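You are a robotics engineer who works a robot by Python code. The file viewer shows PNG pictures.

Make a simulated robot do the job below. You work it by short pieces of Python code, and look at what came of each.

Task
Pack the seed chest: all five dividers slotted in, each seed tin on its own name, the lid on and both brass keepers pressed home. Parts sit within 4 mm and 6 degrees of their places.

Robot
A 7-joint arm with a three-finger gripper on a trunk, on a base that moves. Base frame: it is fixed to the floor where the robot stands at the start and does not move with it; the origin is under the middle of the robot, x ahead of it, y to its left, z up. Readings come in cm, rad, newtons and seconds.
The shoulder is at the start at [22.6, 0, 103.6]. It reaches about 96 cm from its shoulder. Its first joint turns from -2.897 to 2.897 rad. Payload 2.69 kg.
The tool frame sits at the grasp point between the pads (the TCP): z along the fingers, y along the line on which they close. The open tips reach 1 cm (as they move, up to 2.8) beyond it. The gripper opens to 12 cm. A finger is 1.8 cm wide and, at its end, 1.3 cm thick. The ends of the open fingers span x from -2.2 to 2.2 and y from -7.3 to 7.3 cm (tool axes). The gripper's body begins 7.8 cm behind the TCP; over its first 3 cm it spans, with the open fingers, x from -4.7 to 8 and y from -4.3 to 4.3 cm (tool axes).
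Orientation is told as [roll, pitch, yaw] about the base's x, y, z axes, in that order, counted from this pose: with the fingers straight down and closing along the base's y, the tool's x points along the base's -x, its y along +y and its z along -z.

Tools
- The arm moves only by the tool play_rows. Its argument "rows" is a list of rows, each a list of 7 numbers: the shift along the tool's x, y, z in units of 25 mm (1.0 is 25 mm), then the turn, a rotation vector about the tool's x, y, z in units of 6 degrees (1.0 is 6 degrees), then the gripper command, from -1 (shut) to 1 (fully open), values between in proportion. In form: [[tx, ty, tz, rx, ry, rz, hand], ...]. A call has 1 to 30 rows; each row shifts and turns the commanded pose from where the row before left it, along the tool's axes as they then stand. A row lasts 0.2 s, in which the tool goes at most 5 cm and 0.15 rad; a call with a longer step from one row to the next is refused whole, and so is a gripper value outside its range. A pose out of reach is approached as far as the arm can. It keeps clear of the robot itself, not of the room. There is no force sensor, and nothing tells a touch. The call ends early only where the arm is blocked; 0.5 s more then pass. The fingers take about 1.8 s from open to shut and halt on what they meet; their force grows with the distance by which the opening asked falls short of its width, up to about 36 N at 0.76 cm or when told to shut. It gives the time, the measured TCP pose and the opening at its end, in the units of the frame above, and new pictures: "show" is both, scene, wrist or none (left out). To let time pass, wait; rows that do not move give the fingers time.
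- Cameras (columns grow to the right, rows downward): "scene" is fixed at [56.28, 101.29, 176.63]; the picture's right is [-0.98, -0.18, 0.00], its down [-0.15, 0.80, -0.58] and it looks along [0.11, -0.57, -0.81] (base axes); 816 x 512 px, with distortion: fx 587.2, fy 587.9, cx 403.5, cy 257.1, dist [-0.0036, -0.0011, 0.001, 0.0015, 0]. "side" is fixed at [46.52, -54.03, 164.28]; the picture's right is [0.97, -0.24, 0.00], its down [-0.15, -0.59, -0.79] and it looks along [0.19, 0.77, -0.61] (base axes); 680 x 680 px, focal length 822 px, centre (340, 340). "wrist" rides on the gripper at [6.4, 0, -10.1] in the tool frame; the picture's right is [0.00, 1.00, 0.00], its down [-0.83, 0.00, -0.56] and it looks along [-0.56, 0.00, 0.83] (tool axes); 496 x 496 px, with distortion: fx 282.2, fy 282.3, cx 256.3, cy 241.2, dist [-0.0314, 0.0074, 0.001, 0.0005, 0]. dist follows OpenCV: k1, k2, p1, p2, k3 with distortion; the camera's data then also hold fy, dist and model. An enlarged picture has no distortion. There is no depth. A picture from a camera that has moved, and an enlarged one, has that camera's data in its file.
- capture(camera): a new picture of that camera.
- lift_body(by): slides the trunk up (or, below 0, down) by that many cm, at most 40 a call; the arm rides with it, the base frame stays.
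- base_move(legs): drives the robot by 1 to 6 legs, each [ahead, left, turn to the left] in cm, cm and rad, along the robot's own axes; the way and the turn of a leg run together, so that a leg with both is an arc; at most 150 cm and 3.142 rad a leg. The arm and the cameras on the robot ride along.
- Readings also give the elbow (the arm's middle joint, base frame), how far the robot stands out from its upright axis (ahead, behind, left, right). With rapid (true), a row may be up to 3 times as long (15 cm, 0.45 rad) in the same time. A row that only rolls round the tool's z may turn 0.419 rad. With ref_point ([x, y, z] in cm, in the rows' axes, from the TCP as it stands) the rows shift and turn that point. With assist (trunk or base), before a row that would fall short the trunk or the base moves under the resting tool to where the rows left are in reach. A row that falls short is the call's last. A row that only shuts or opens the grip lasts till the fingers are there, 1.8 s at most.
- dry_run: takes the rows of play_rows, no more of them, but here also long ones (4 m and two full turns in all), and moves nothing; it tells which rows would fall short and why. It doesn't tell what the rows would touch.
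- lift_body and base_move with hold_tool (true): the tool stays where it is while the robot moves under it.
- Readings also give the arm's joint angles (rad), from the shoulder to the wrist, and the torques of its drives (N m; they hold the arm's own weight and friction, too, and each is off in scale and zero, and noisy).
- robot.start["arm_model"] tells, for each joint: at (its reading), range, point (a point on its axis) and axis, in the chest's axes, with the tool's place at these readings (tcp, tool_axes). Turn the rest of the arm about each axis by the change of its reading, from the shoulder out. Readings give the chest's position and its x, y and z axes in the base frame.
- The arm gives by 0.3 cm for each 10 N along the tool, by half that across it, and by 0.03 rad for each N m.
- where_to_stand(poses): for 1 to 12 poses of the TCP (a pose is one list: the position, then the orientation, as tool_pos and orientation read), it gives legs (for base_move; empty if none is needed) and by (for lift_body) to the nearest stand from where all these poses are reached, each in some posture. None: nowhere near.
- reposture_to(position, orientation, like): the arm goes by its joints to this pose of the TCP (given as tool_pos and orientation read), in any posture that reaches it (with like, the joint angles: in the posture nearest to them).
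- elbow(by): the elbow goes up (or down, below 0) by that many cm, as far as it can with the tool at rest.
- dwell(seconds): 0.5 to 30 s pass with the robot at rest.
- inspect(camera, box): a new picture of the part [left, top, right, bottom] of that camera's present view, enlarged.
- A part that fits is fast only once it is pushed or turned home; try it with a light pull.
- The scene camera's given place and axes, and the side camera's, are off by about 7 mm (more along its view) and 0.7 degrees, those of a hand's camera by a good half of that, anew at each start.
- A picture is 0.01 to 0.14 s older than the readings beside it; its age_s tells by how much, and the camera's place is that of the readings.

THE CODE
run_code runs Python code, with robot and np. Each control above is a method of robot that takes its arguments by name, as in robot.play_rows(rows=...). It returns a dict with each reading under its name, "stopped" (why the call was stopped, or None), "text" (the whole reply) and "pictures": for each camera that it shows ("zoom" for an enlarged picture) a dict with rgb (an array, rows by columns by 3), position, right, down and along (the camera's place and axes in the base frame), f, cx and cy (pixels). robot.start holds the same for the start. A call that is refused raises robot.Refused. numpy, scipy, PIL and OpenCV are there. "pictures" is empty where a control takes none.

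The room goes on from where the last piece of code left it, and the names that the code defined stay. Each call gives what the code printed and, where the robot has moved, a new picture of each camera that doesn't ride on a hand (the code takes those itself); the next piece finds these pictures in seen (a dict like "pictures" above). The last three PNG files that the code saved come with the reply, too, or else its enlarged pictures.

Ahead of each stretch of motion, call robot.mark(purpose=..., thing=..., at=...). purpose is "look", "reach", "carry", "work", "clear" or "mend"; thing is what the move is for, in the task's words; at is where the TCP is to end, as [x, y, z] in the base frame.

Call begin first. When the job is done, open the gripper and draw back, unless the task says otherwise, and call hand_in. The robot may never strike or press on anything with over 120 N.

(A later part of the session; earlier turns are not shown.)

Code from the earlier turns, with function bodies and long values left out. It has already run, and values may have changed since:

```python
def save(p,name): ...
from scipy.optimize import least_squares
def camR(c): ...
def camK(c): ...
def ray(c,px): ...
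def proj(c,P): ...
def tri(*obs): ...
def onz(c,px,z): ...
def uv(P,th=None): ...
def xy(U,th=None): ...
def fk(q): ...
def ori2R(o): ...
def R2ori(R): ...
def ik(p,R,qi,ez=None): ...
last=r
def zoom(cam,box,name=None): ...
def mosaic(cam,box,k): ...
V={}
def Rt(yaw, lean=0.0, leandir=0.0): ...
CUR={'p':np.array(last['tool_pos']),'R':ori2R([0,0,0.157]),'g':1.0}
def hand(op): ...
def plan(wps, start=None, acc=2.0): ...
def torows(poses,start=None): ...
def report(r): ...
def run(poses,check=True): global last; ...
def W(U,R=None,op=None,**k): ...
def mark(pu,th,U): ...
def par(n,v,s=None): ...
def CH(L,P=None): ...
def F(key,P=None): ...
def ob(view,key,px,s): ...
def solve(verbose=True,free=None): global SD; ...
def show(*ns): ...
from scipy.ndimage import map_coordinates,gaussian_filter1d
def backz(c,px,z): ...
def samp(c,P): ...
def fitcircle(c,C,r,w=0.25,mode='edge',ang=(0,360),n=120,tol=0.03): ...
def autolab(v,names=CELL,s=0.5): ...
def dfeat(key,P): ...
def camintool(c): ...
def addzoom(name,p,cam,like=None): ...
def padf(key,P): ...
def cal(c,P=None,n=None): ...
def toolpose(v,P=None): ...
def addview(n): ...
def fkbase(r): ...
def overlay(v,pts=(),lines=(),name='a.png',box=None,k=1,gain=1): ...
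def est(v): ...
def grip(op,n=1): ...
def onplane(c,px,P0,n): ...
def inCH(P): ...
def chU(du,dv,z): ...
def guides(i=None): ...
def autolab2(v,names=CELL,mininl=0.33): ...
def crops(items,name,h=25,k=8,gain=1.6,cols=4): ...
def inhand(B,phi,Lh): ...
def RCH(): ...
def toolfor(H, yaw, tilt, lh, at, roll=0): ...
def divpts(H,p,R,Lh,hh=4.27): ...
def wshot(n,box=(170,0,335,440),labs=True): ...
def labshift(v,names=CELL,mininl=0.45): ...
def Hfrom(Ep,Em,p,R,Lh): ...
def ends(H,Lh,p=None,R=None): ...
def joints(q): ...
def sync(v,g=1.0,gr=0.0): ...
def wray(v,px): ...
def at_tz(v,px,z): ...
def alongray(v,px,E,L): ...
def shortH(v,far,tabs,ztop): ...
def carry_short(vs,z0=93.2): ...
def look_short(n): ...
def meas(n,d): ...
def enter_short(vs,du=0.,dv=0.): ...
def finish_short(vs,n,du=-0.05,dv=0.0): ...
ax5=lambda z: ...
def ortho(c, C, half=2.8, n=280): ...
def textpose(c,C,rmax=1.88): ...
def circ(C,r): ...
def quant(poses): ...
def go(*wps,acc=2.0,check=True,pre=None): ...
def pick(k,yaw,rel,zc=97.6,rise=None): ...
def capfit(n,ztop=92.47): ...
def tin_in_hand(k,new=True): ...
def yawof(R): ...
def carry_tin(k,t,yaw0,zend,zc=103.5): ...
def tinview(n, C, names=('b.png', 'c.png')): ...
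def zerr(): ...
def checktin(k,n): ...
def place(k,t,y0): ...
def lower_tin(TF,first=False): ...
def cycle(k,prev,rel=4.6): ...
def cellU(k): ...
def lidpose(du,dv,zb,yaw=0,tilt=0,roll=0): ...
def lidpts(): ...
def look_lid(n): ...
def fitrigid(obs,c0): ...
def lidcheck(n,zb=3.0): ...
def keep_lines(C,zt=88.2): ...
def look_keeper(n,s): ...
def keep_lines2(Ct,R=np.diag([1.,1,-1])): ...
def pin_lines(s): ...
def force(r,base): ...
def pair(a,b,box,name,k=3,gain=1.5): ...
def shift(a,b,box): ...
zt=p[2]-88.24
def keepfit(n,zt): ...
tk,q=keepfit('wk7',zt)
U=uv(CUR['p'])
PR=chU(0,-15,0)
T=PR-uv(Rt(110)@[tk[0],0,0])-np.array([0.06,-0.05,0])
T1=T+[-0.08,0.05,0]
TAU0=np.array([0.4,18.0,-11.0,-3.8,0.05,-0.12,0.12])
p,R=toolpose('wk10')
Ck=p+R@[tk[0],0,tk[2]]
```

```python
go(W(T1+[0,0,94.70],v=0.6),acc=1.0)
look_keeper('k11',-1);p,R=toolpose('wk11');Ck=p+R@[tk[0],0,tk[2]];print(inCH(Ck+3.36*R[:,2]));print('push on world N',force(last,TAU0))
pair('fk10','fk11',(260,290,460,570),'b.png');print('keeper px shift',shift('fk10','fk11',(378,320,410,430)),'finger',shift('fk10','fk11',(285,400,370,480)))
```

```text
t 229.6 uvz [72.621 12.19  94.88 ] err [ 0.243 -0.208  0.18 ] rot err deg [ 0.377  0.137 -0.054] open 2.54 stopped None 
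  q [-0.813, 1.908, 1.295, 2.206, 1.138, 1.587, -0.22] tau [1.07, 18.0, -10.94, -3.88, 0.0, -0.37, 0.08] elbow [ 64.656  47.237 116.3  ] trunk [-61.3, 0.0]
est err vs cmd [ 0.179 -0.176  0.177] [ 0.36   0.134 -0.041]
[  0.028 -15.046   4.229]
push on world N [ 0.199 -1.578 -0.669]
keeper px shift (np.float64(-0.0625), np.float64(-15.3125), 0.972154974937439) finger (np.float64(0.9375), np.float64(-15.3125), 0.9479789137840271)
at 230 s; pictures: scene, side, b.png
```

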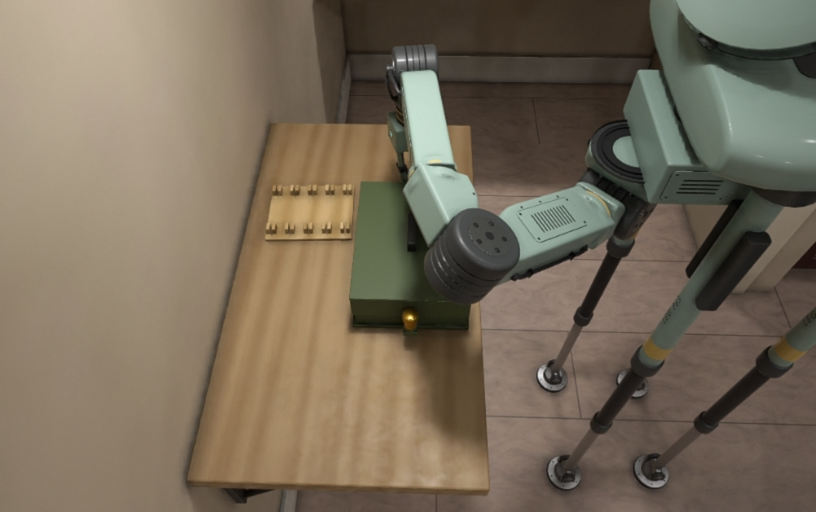

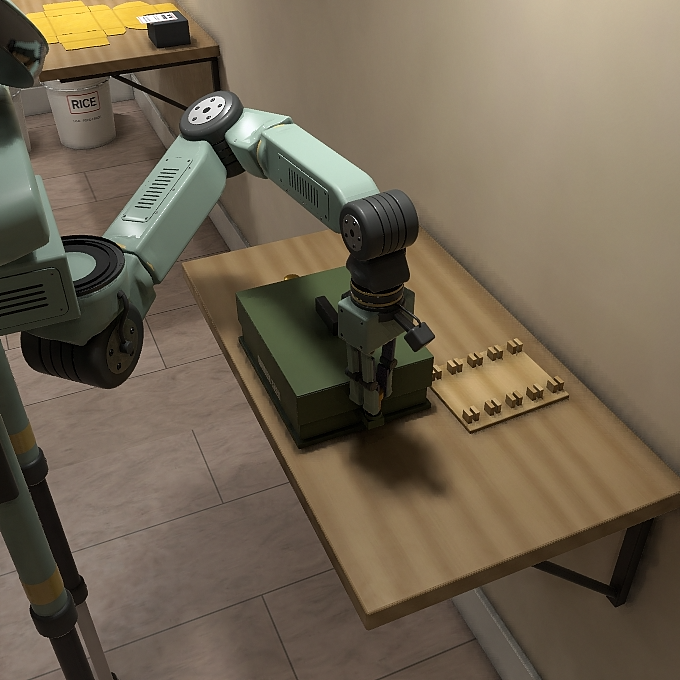

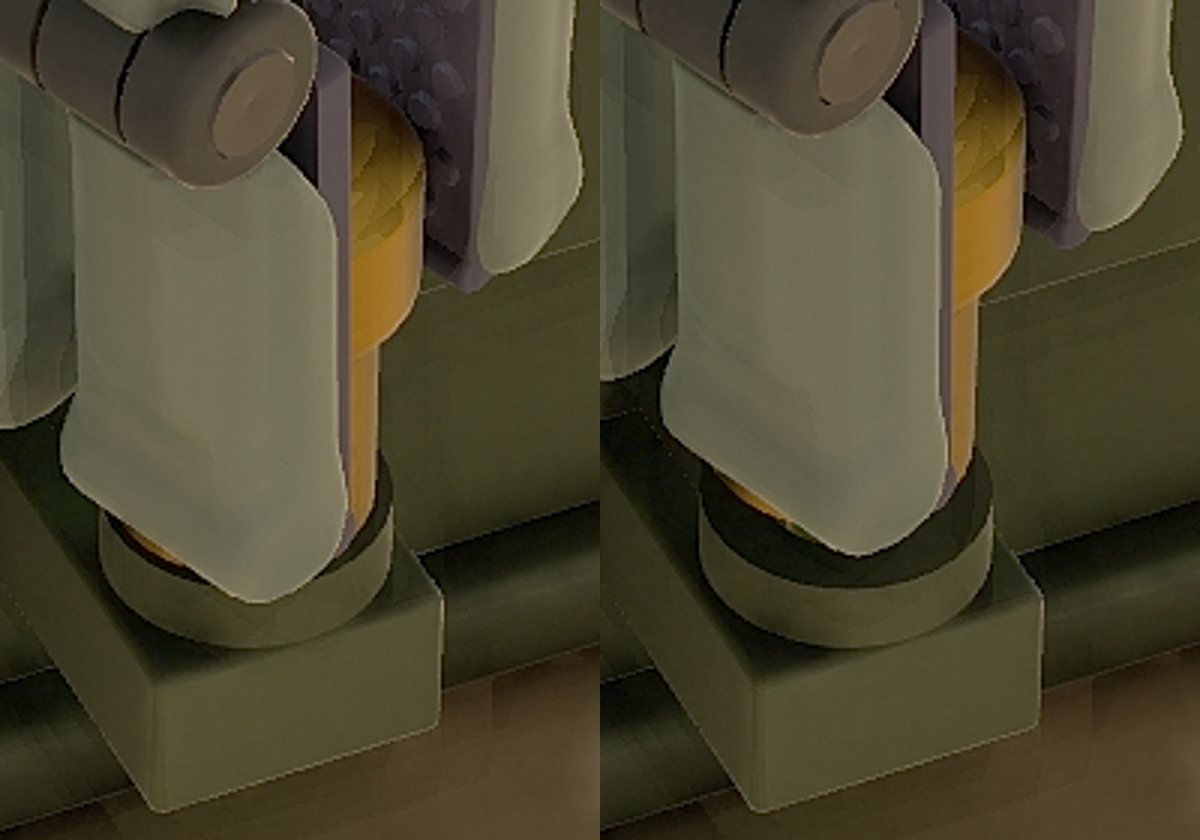

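```python
mark('mend','second brass keeper',T1+[0,0,94.4])
go(W(T1+[0,0,96.9],v=0.9),acc=1.0)
look_keeper('k12',-1);p,R=toolpose('wk12');tk2,q=keepfit('wk12',tk[2]);print(tk2,q);Ck=p+R@[tk2[0],0,tk[2]];print(inCH(Ck+3.36*R[:,2]))
overlay('wk12',[],keep_lines2(Ck,R)+pin_lines(-1),name='a.png',gain=1.5);overlay('fk12',[],keep_lines2(Ck,R)+pin_lines(-1),name='b.png',gain=1.6,k=2,box=(170,120,510,540))
```

```text
t 230.6 uvz [72.467 12.305 96.77 ] err [ 0.089 -0.093 -0.13 ] rot err deg [0.269 0.098 0.003] open 2.54 stopped None 
  q [-0.819, 1.929, 1.25, 2.182, 1.096, 1.616, -0.209] tau [0.31, 18.38, -10.58, -3.74, 0.02, 0.07, 0.14] elbow [ 64.286  47.012 117.52 ] trunk [-61.3, 0.0]
est err vs cmd [ 0.12  -0.073 -0.058] [ 0.094  0.105 -0.027]
[-0.229  0.018  1.409] 1.0
[ -0.058 -14.885   6.194]
at 231 s; pictures: scene, side, a.png, b.png
```

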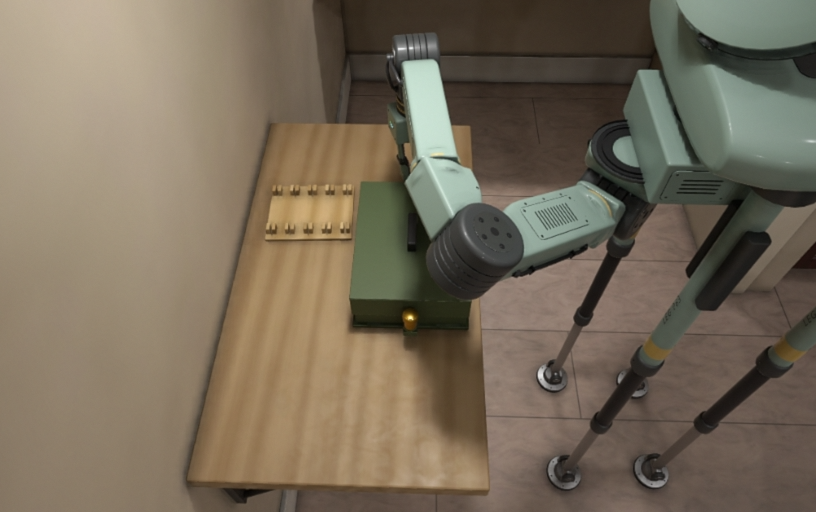

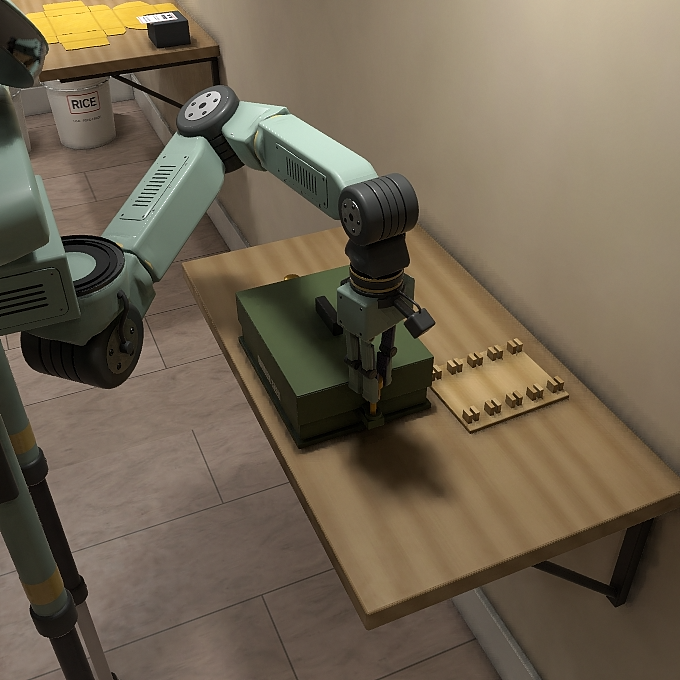

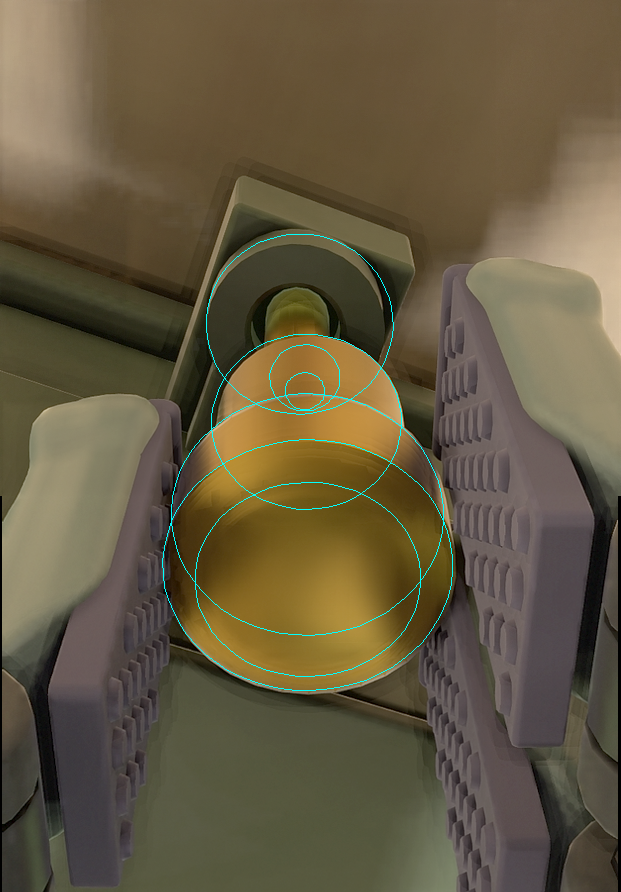

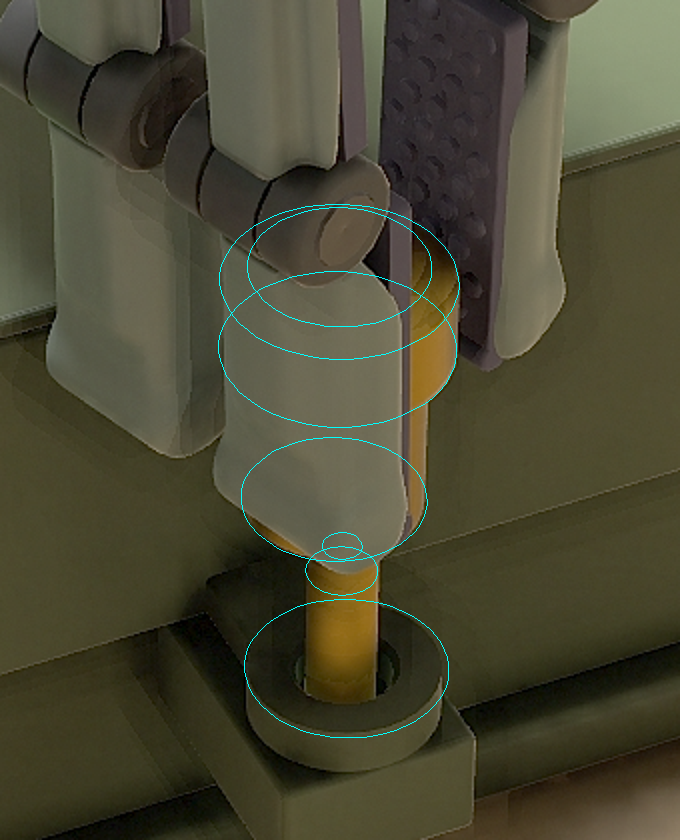

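```python
T2=T1+[-0.01,-0.08,0]
go(W(T2+[0,0,96.55],v=0.3,r=0),W(T2+[0,0,95.35],v=0.45),acc=1.0)
assert zerr()<0.35
ps=plan([W(T2+[0,0,93.05],v=0.5)],acc=1.0);run(ps+[ps[-1]]*2)
look_keeper('k13',-1);p,R=toolpose('wk13');tk3,q=keepfit('wk13',tk[2]);Ck=p+R@[tk2[0],0,tk[2]];print(tk3,inCH(Ck+3.36*R[:,2]));print('push on world N',force(last,TAU0))
overlay('wk13',[],keep_lines2(Ck,R),name='a.png',gain=1.5);overlay('fk13',[],keep_lines2(CH([0,-15,3.735+3.36])),name='b.png',gain=1.6,k=2,box=(170,160,510,580))
print('keeper px shift vs first press',shift('fk10','fk13',(378,320,410,430)))
```

```text
t 232.0 uvz [72.615 12.282 95.37 ] err [ 0.247 -0.036  0.02 ] rot err deg [ 0.441 -0.205  0.002] open 2.54 stopped None 
  q [-0.813, 1.918, 1.283, 2.201, 1.127, 1.593, -0.22] tau [1.2, 16.96, -10.86, -2.29, -0.57, -0.81, 0.1] elbow [ 64.287  47.275 116.67 ] trunk [-61.3, 0.0]
t 233.7 uvz [72.694 12.33  93.94 ] err [0.326 0.012 0.89 ] rot err deg [ 0.441 -0.205  0.06 ] open 2.54 stopped None 
  q [-0.808, 1.902, 1.318, 2.213, 1.159, 1.574, -0.227] tau [2.66, 12.96, -3.66, -0.79, -0.22, -1.92, 0.12] elbow [ 64.679  47.446 116.24 ] trunk [-61.3, 0.0]
est err vs cmd [ 0.274 -0.056  0.956] [ 0.369 -0.205  0.089]
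[-0.462  0.015  1.409] [  0.112 -14.926   3.358]
push on world N [  1.667  -7.885 -28.268]
keeper px shift vs first press (np.float64(0.0625), np.float64(0.1875), 0.9782593250274658)
at 234 s; pictures: scene, side, a.png, b.png
```

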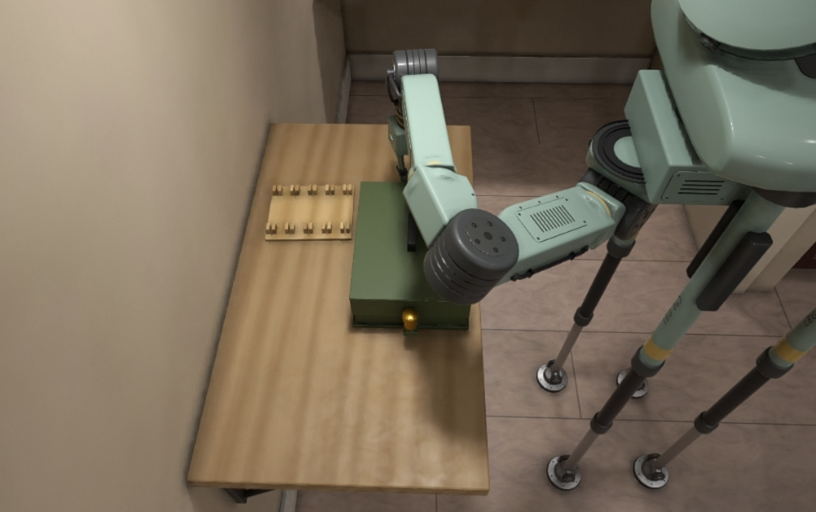

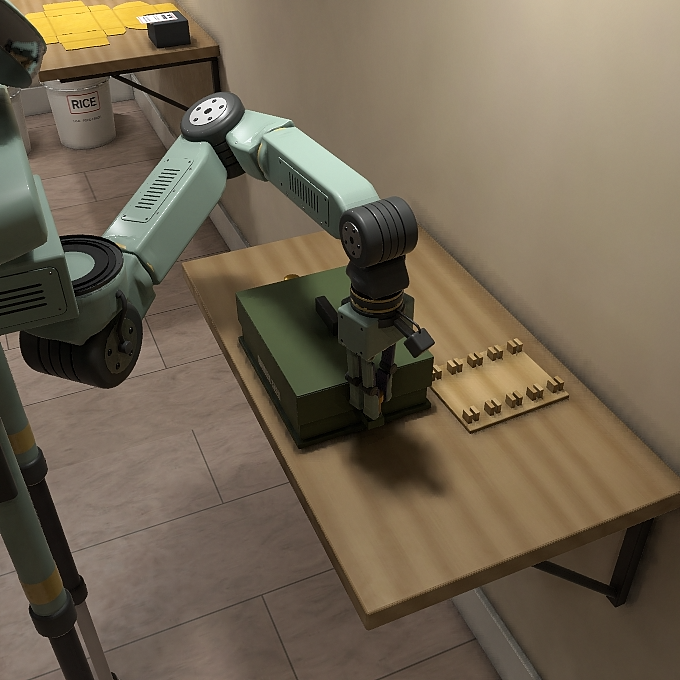

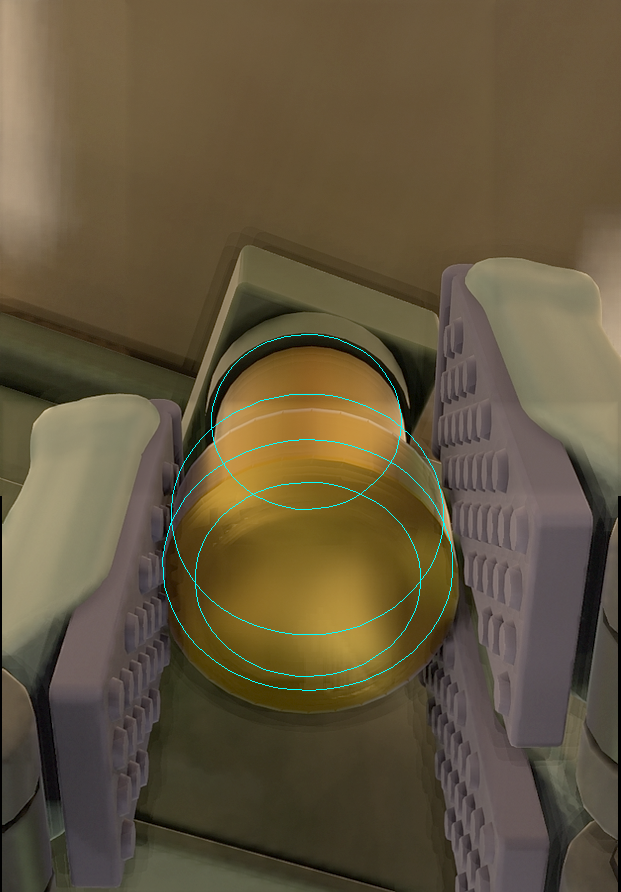

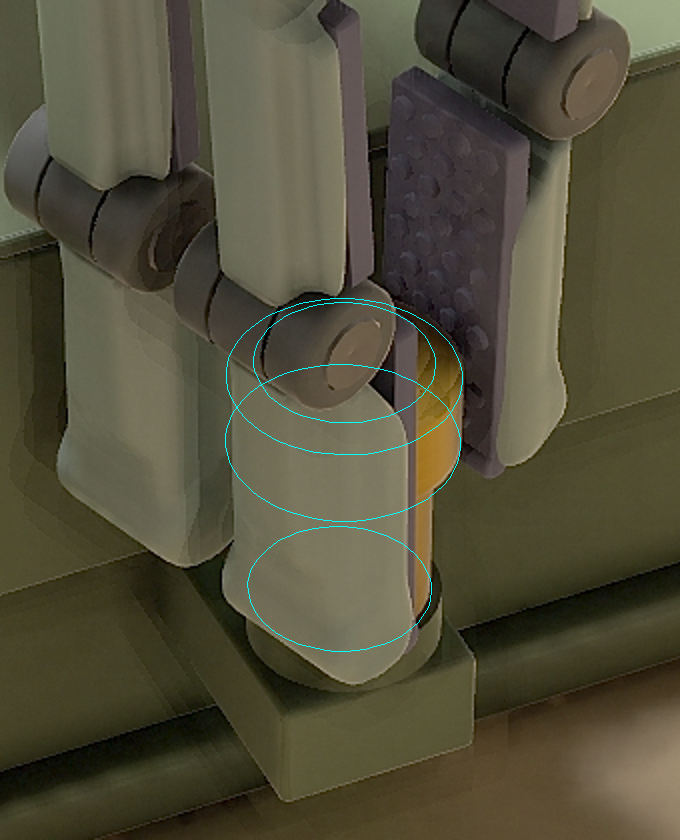

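```python
T3=T2+[0.08,0.08,0];mark('work','second brass keeper',T3+[0,0,94.0])
go(W(T3+[0,0,94.28],v=0.6),acc=1.0)
look_keeper('k14',-1);print('push on world N',force(last,TAU0))
pair('fk13','fk14',(260,290,460,570),'b.png');print('keeper px shift',shift('fk13','fk14',(380,320,410,430)),'finger',shift('fk13','fk14',(285,400,370,480)))
```

```text
t 234.8 uvz [72.705 12.338 93.94 ] err [ 0.257 -0.06  -0.34 ] rot err deg [ 0.401 -0.098  0.003] open 2.54 stopped None 
  q [-0.813, 1.904, 1.312, 2.217, 1.154, 1.574, -0.225] tau [0.83, 20.21, -14.58, -4.52, -0.13, -0.65, 0.16] elbow [ 64.618  47.253 116.26 ] trunk [-61.3, 0.0]
est err vs cmd [ 0.203 -0.127 -0.271] [ 0.305 -0.108 -0.004]
push on world N [-1.889 -0.625 11.709]
keeper px shift (np.float64(0.0625), np.float64(-0.0625), 0.9962074160575867) finger (np.float64(0.0625), np.float64(-0.0625), 0.9894908666610718)
at 235 s; pictures: scene, side, b.png
```

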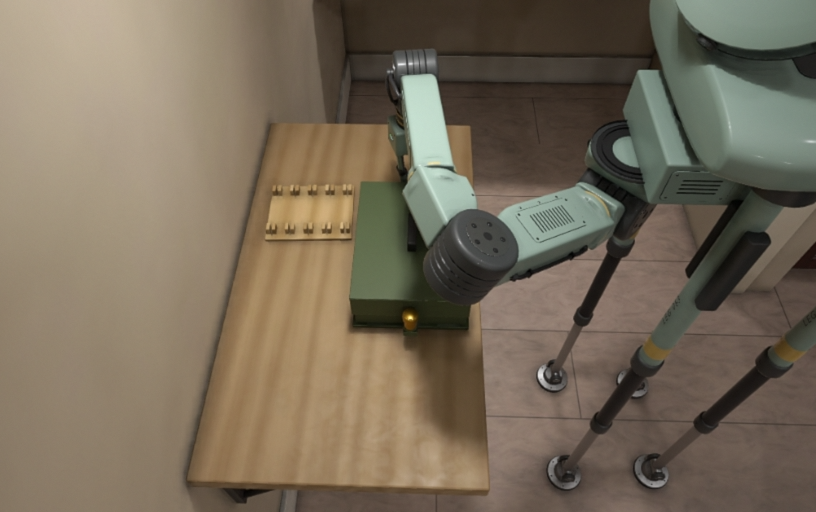

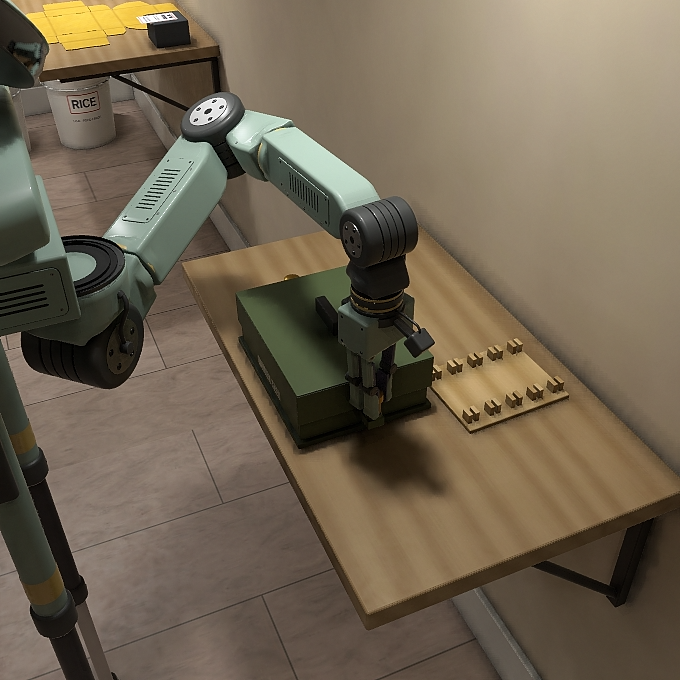

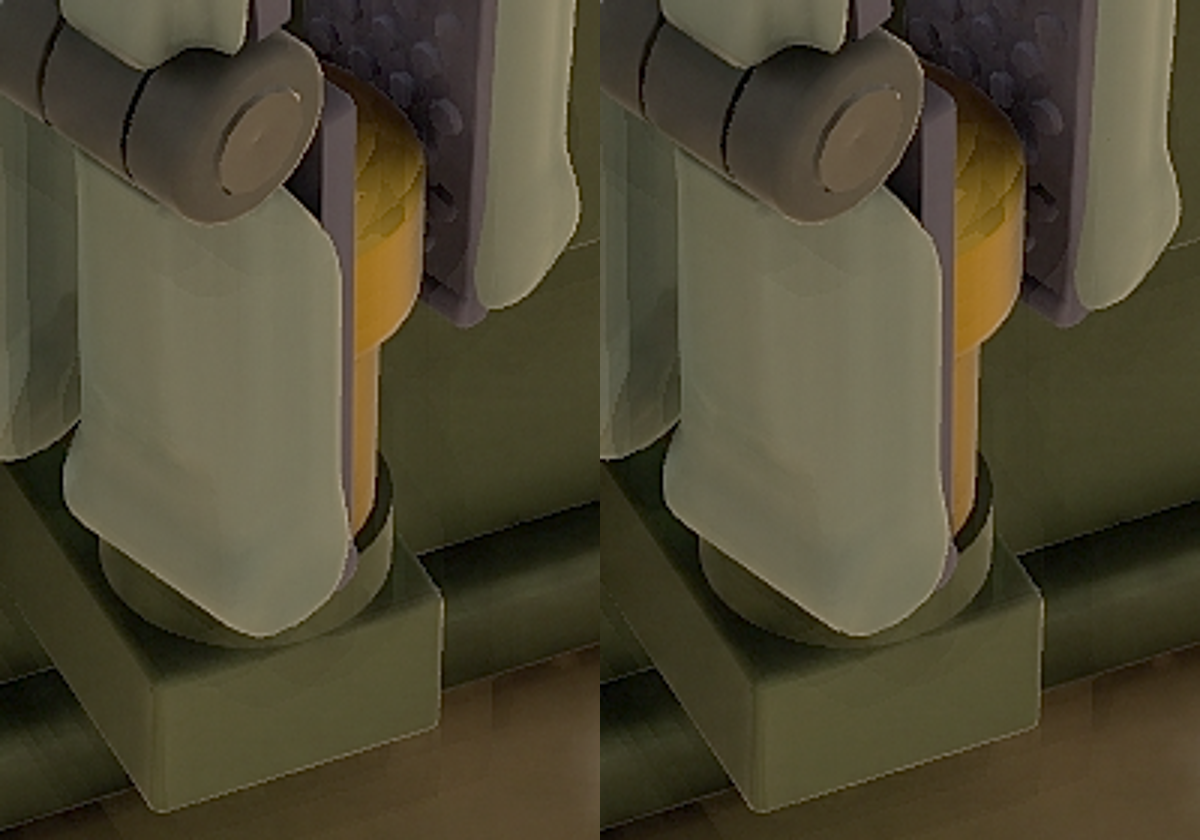

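```python
U=uv(CUR['p']);mark('clear','second brass keeper',(62,0,110));grip(3.2)
go(W((U[0],U[1],98.6),v=2.2,r=1.0),W((62,0,110),op=12))
V['d_f']=mosaic('side',[230,255,440,450],5);V['s_f']=mosaic('scene',[340,170,480,345],6)
KL=keep_lines2(CH([0,-15,7.095]))+keep_lines2(CH([0,15,7.095]));LL=[CH([[10,12.975,8.4],[-10,12.975,8.4],[-10,-12.975,8.4],[10,-12.975,8.4],[10,12.975,8.4]])]
overlay('d_f',[],KL+LL,name='a.png',gain=1.4);overlay('s_f',[],KL+LL,name='b.png',gain=1.3)
V['w_f']=mosaic('wrist',[60,150,330,420],3);save(V['w_f'],'c.png')
```

```text
t 235.5 uvz [72.469 12.315 94.3  ] err [ 0.021 -0.083  0.02 ] rot err deg [-0.122 -0.167  0.118] open 3.14 stopped None 
  q [-0.819, 1.902, 1.304, 2.215, 1.15, 1.573, -0.22] tau [0.56, 17.56, -10.52, -3.5, 0.05, 0.05, 0.15] elbow [ 64.721  47.713 115.9  ] trunk [-61.3, 0.0]
t 238.0 uvz [ 62.265  -0.203 110.14 ] err [ 0.265 -0.203  0.14 ] rot err deg [ 0.26 -0.21  0.06] open 11.99 stopped None 
  q [-0.374, 2.082, 1.005, 1.969, 0.864, 1.82, -0.614] tau [-0.11, 15.71, -9.47, -5.17, 0.1, -0.12, 0.11] elbow [ 68.647  33.635 122.77 ] trunk [-61.3, 0.0]
at 238 s; pictures: scene, side, a.png, b.png, c.png
```

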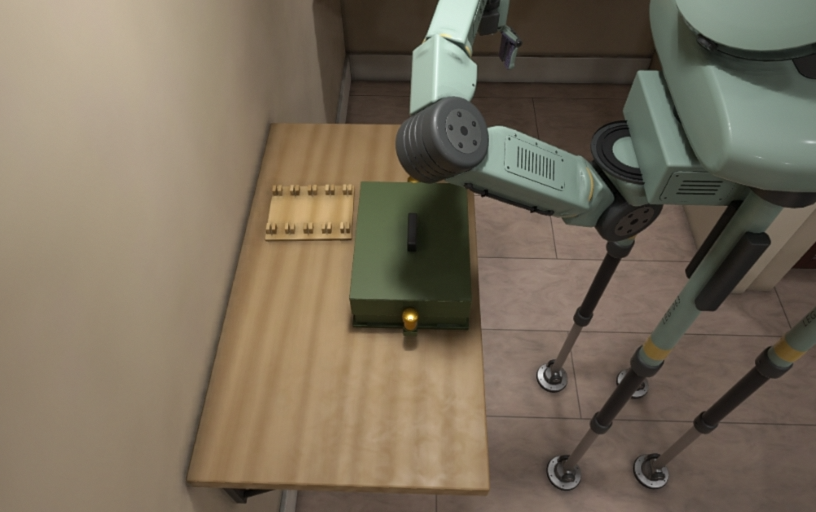

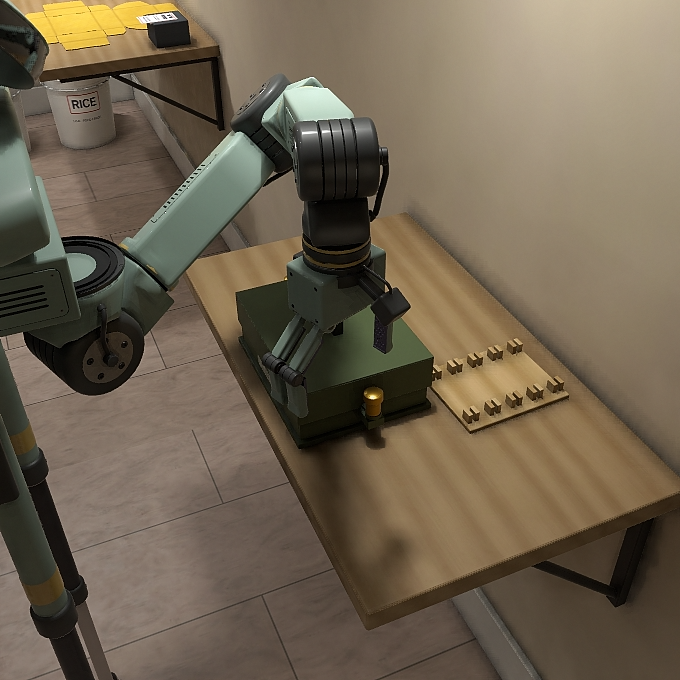

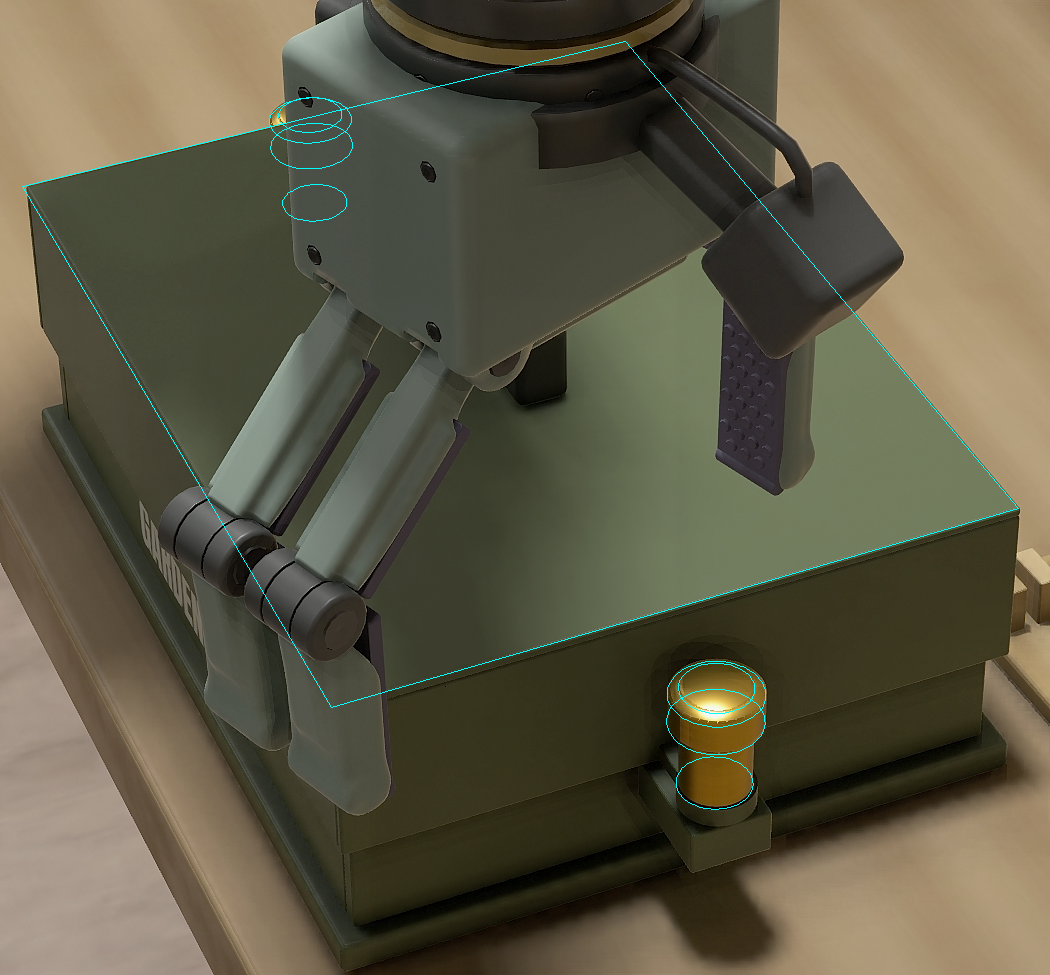

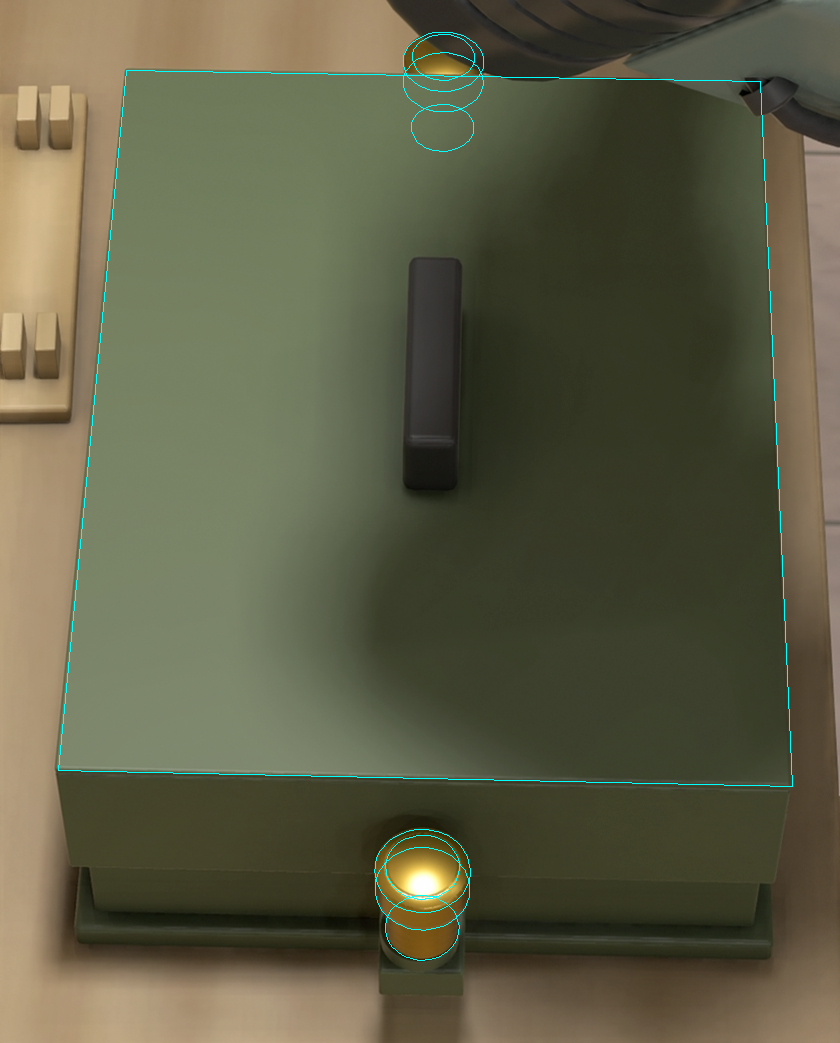

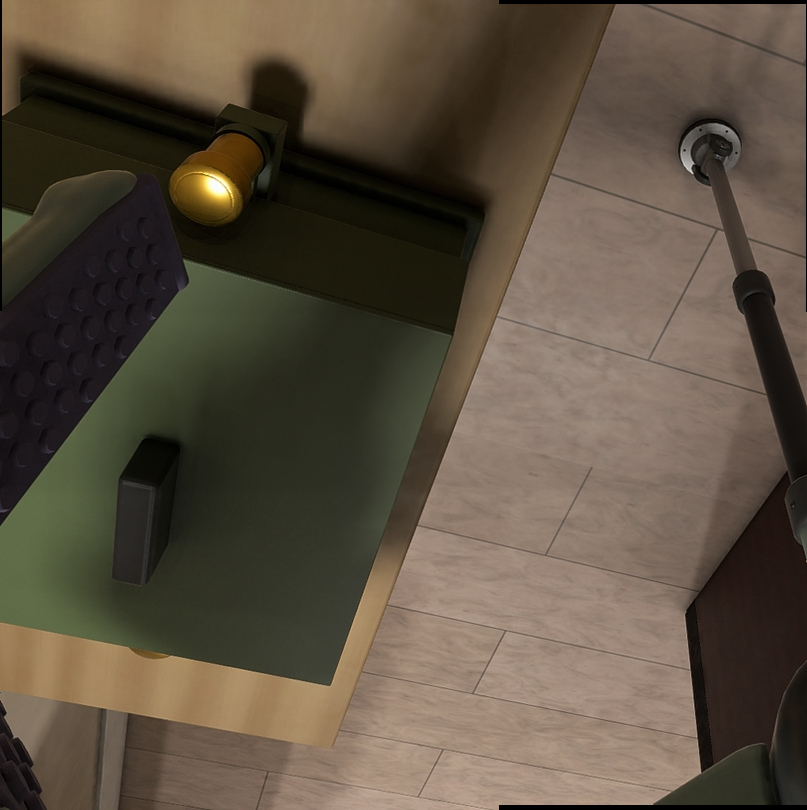

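Request:
hand_in()

```text
Handed in.
```

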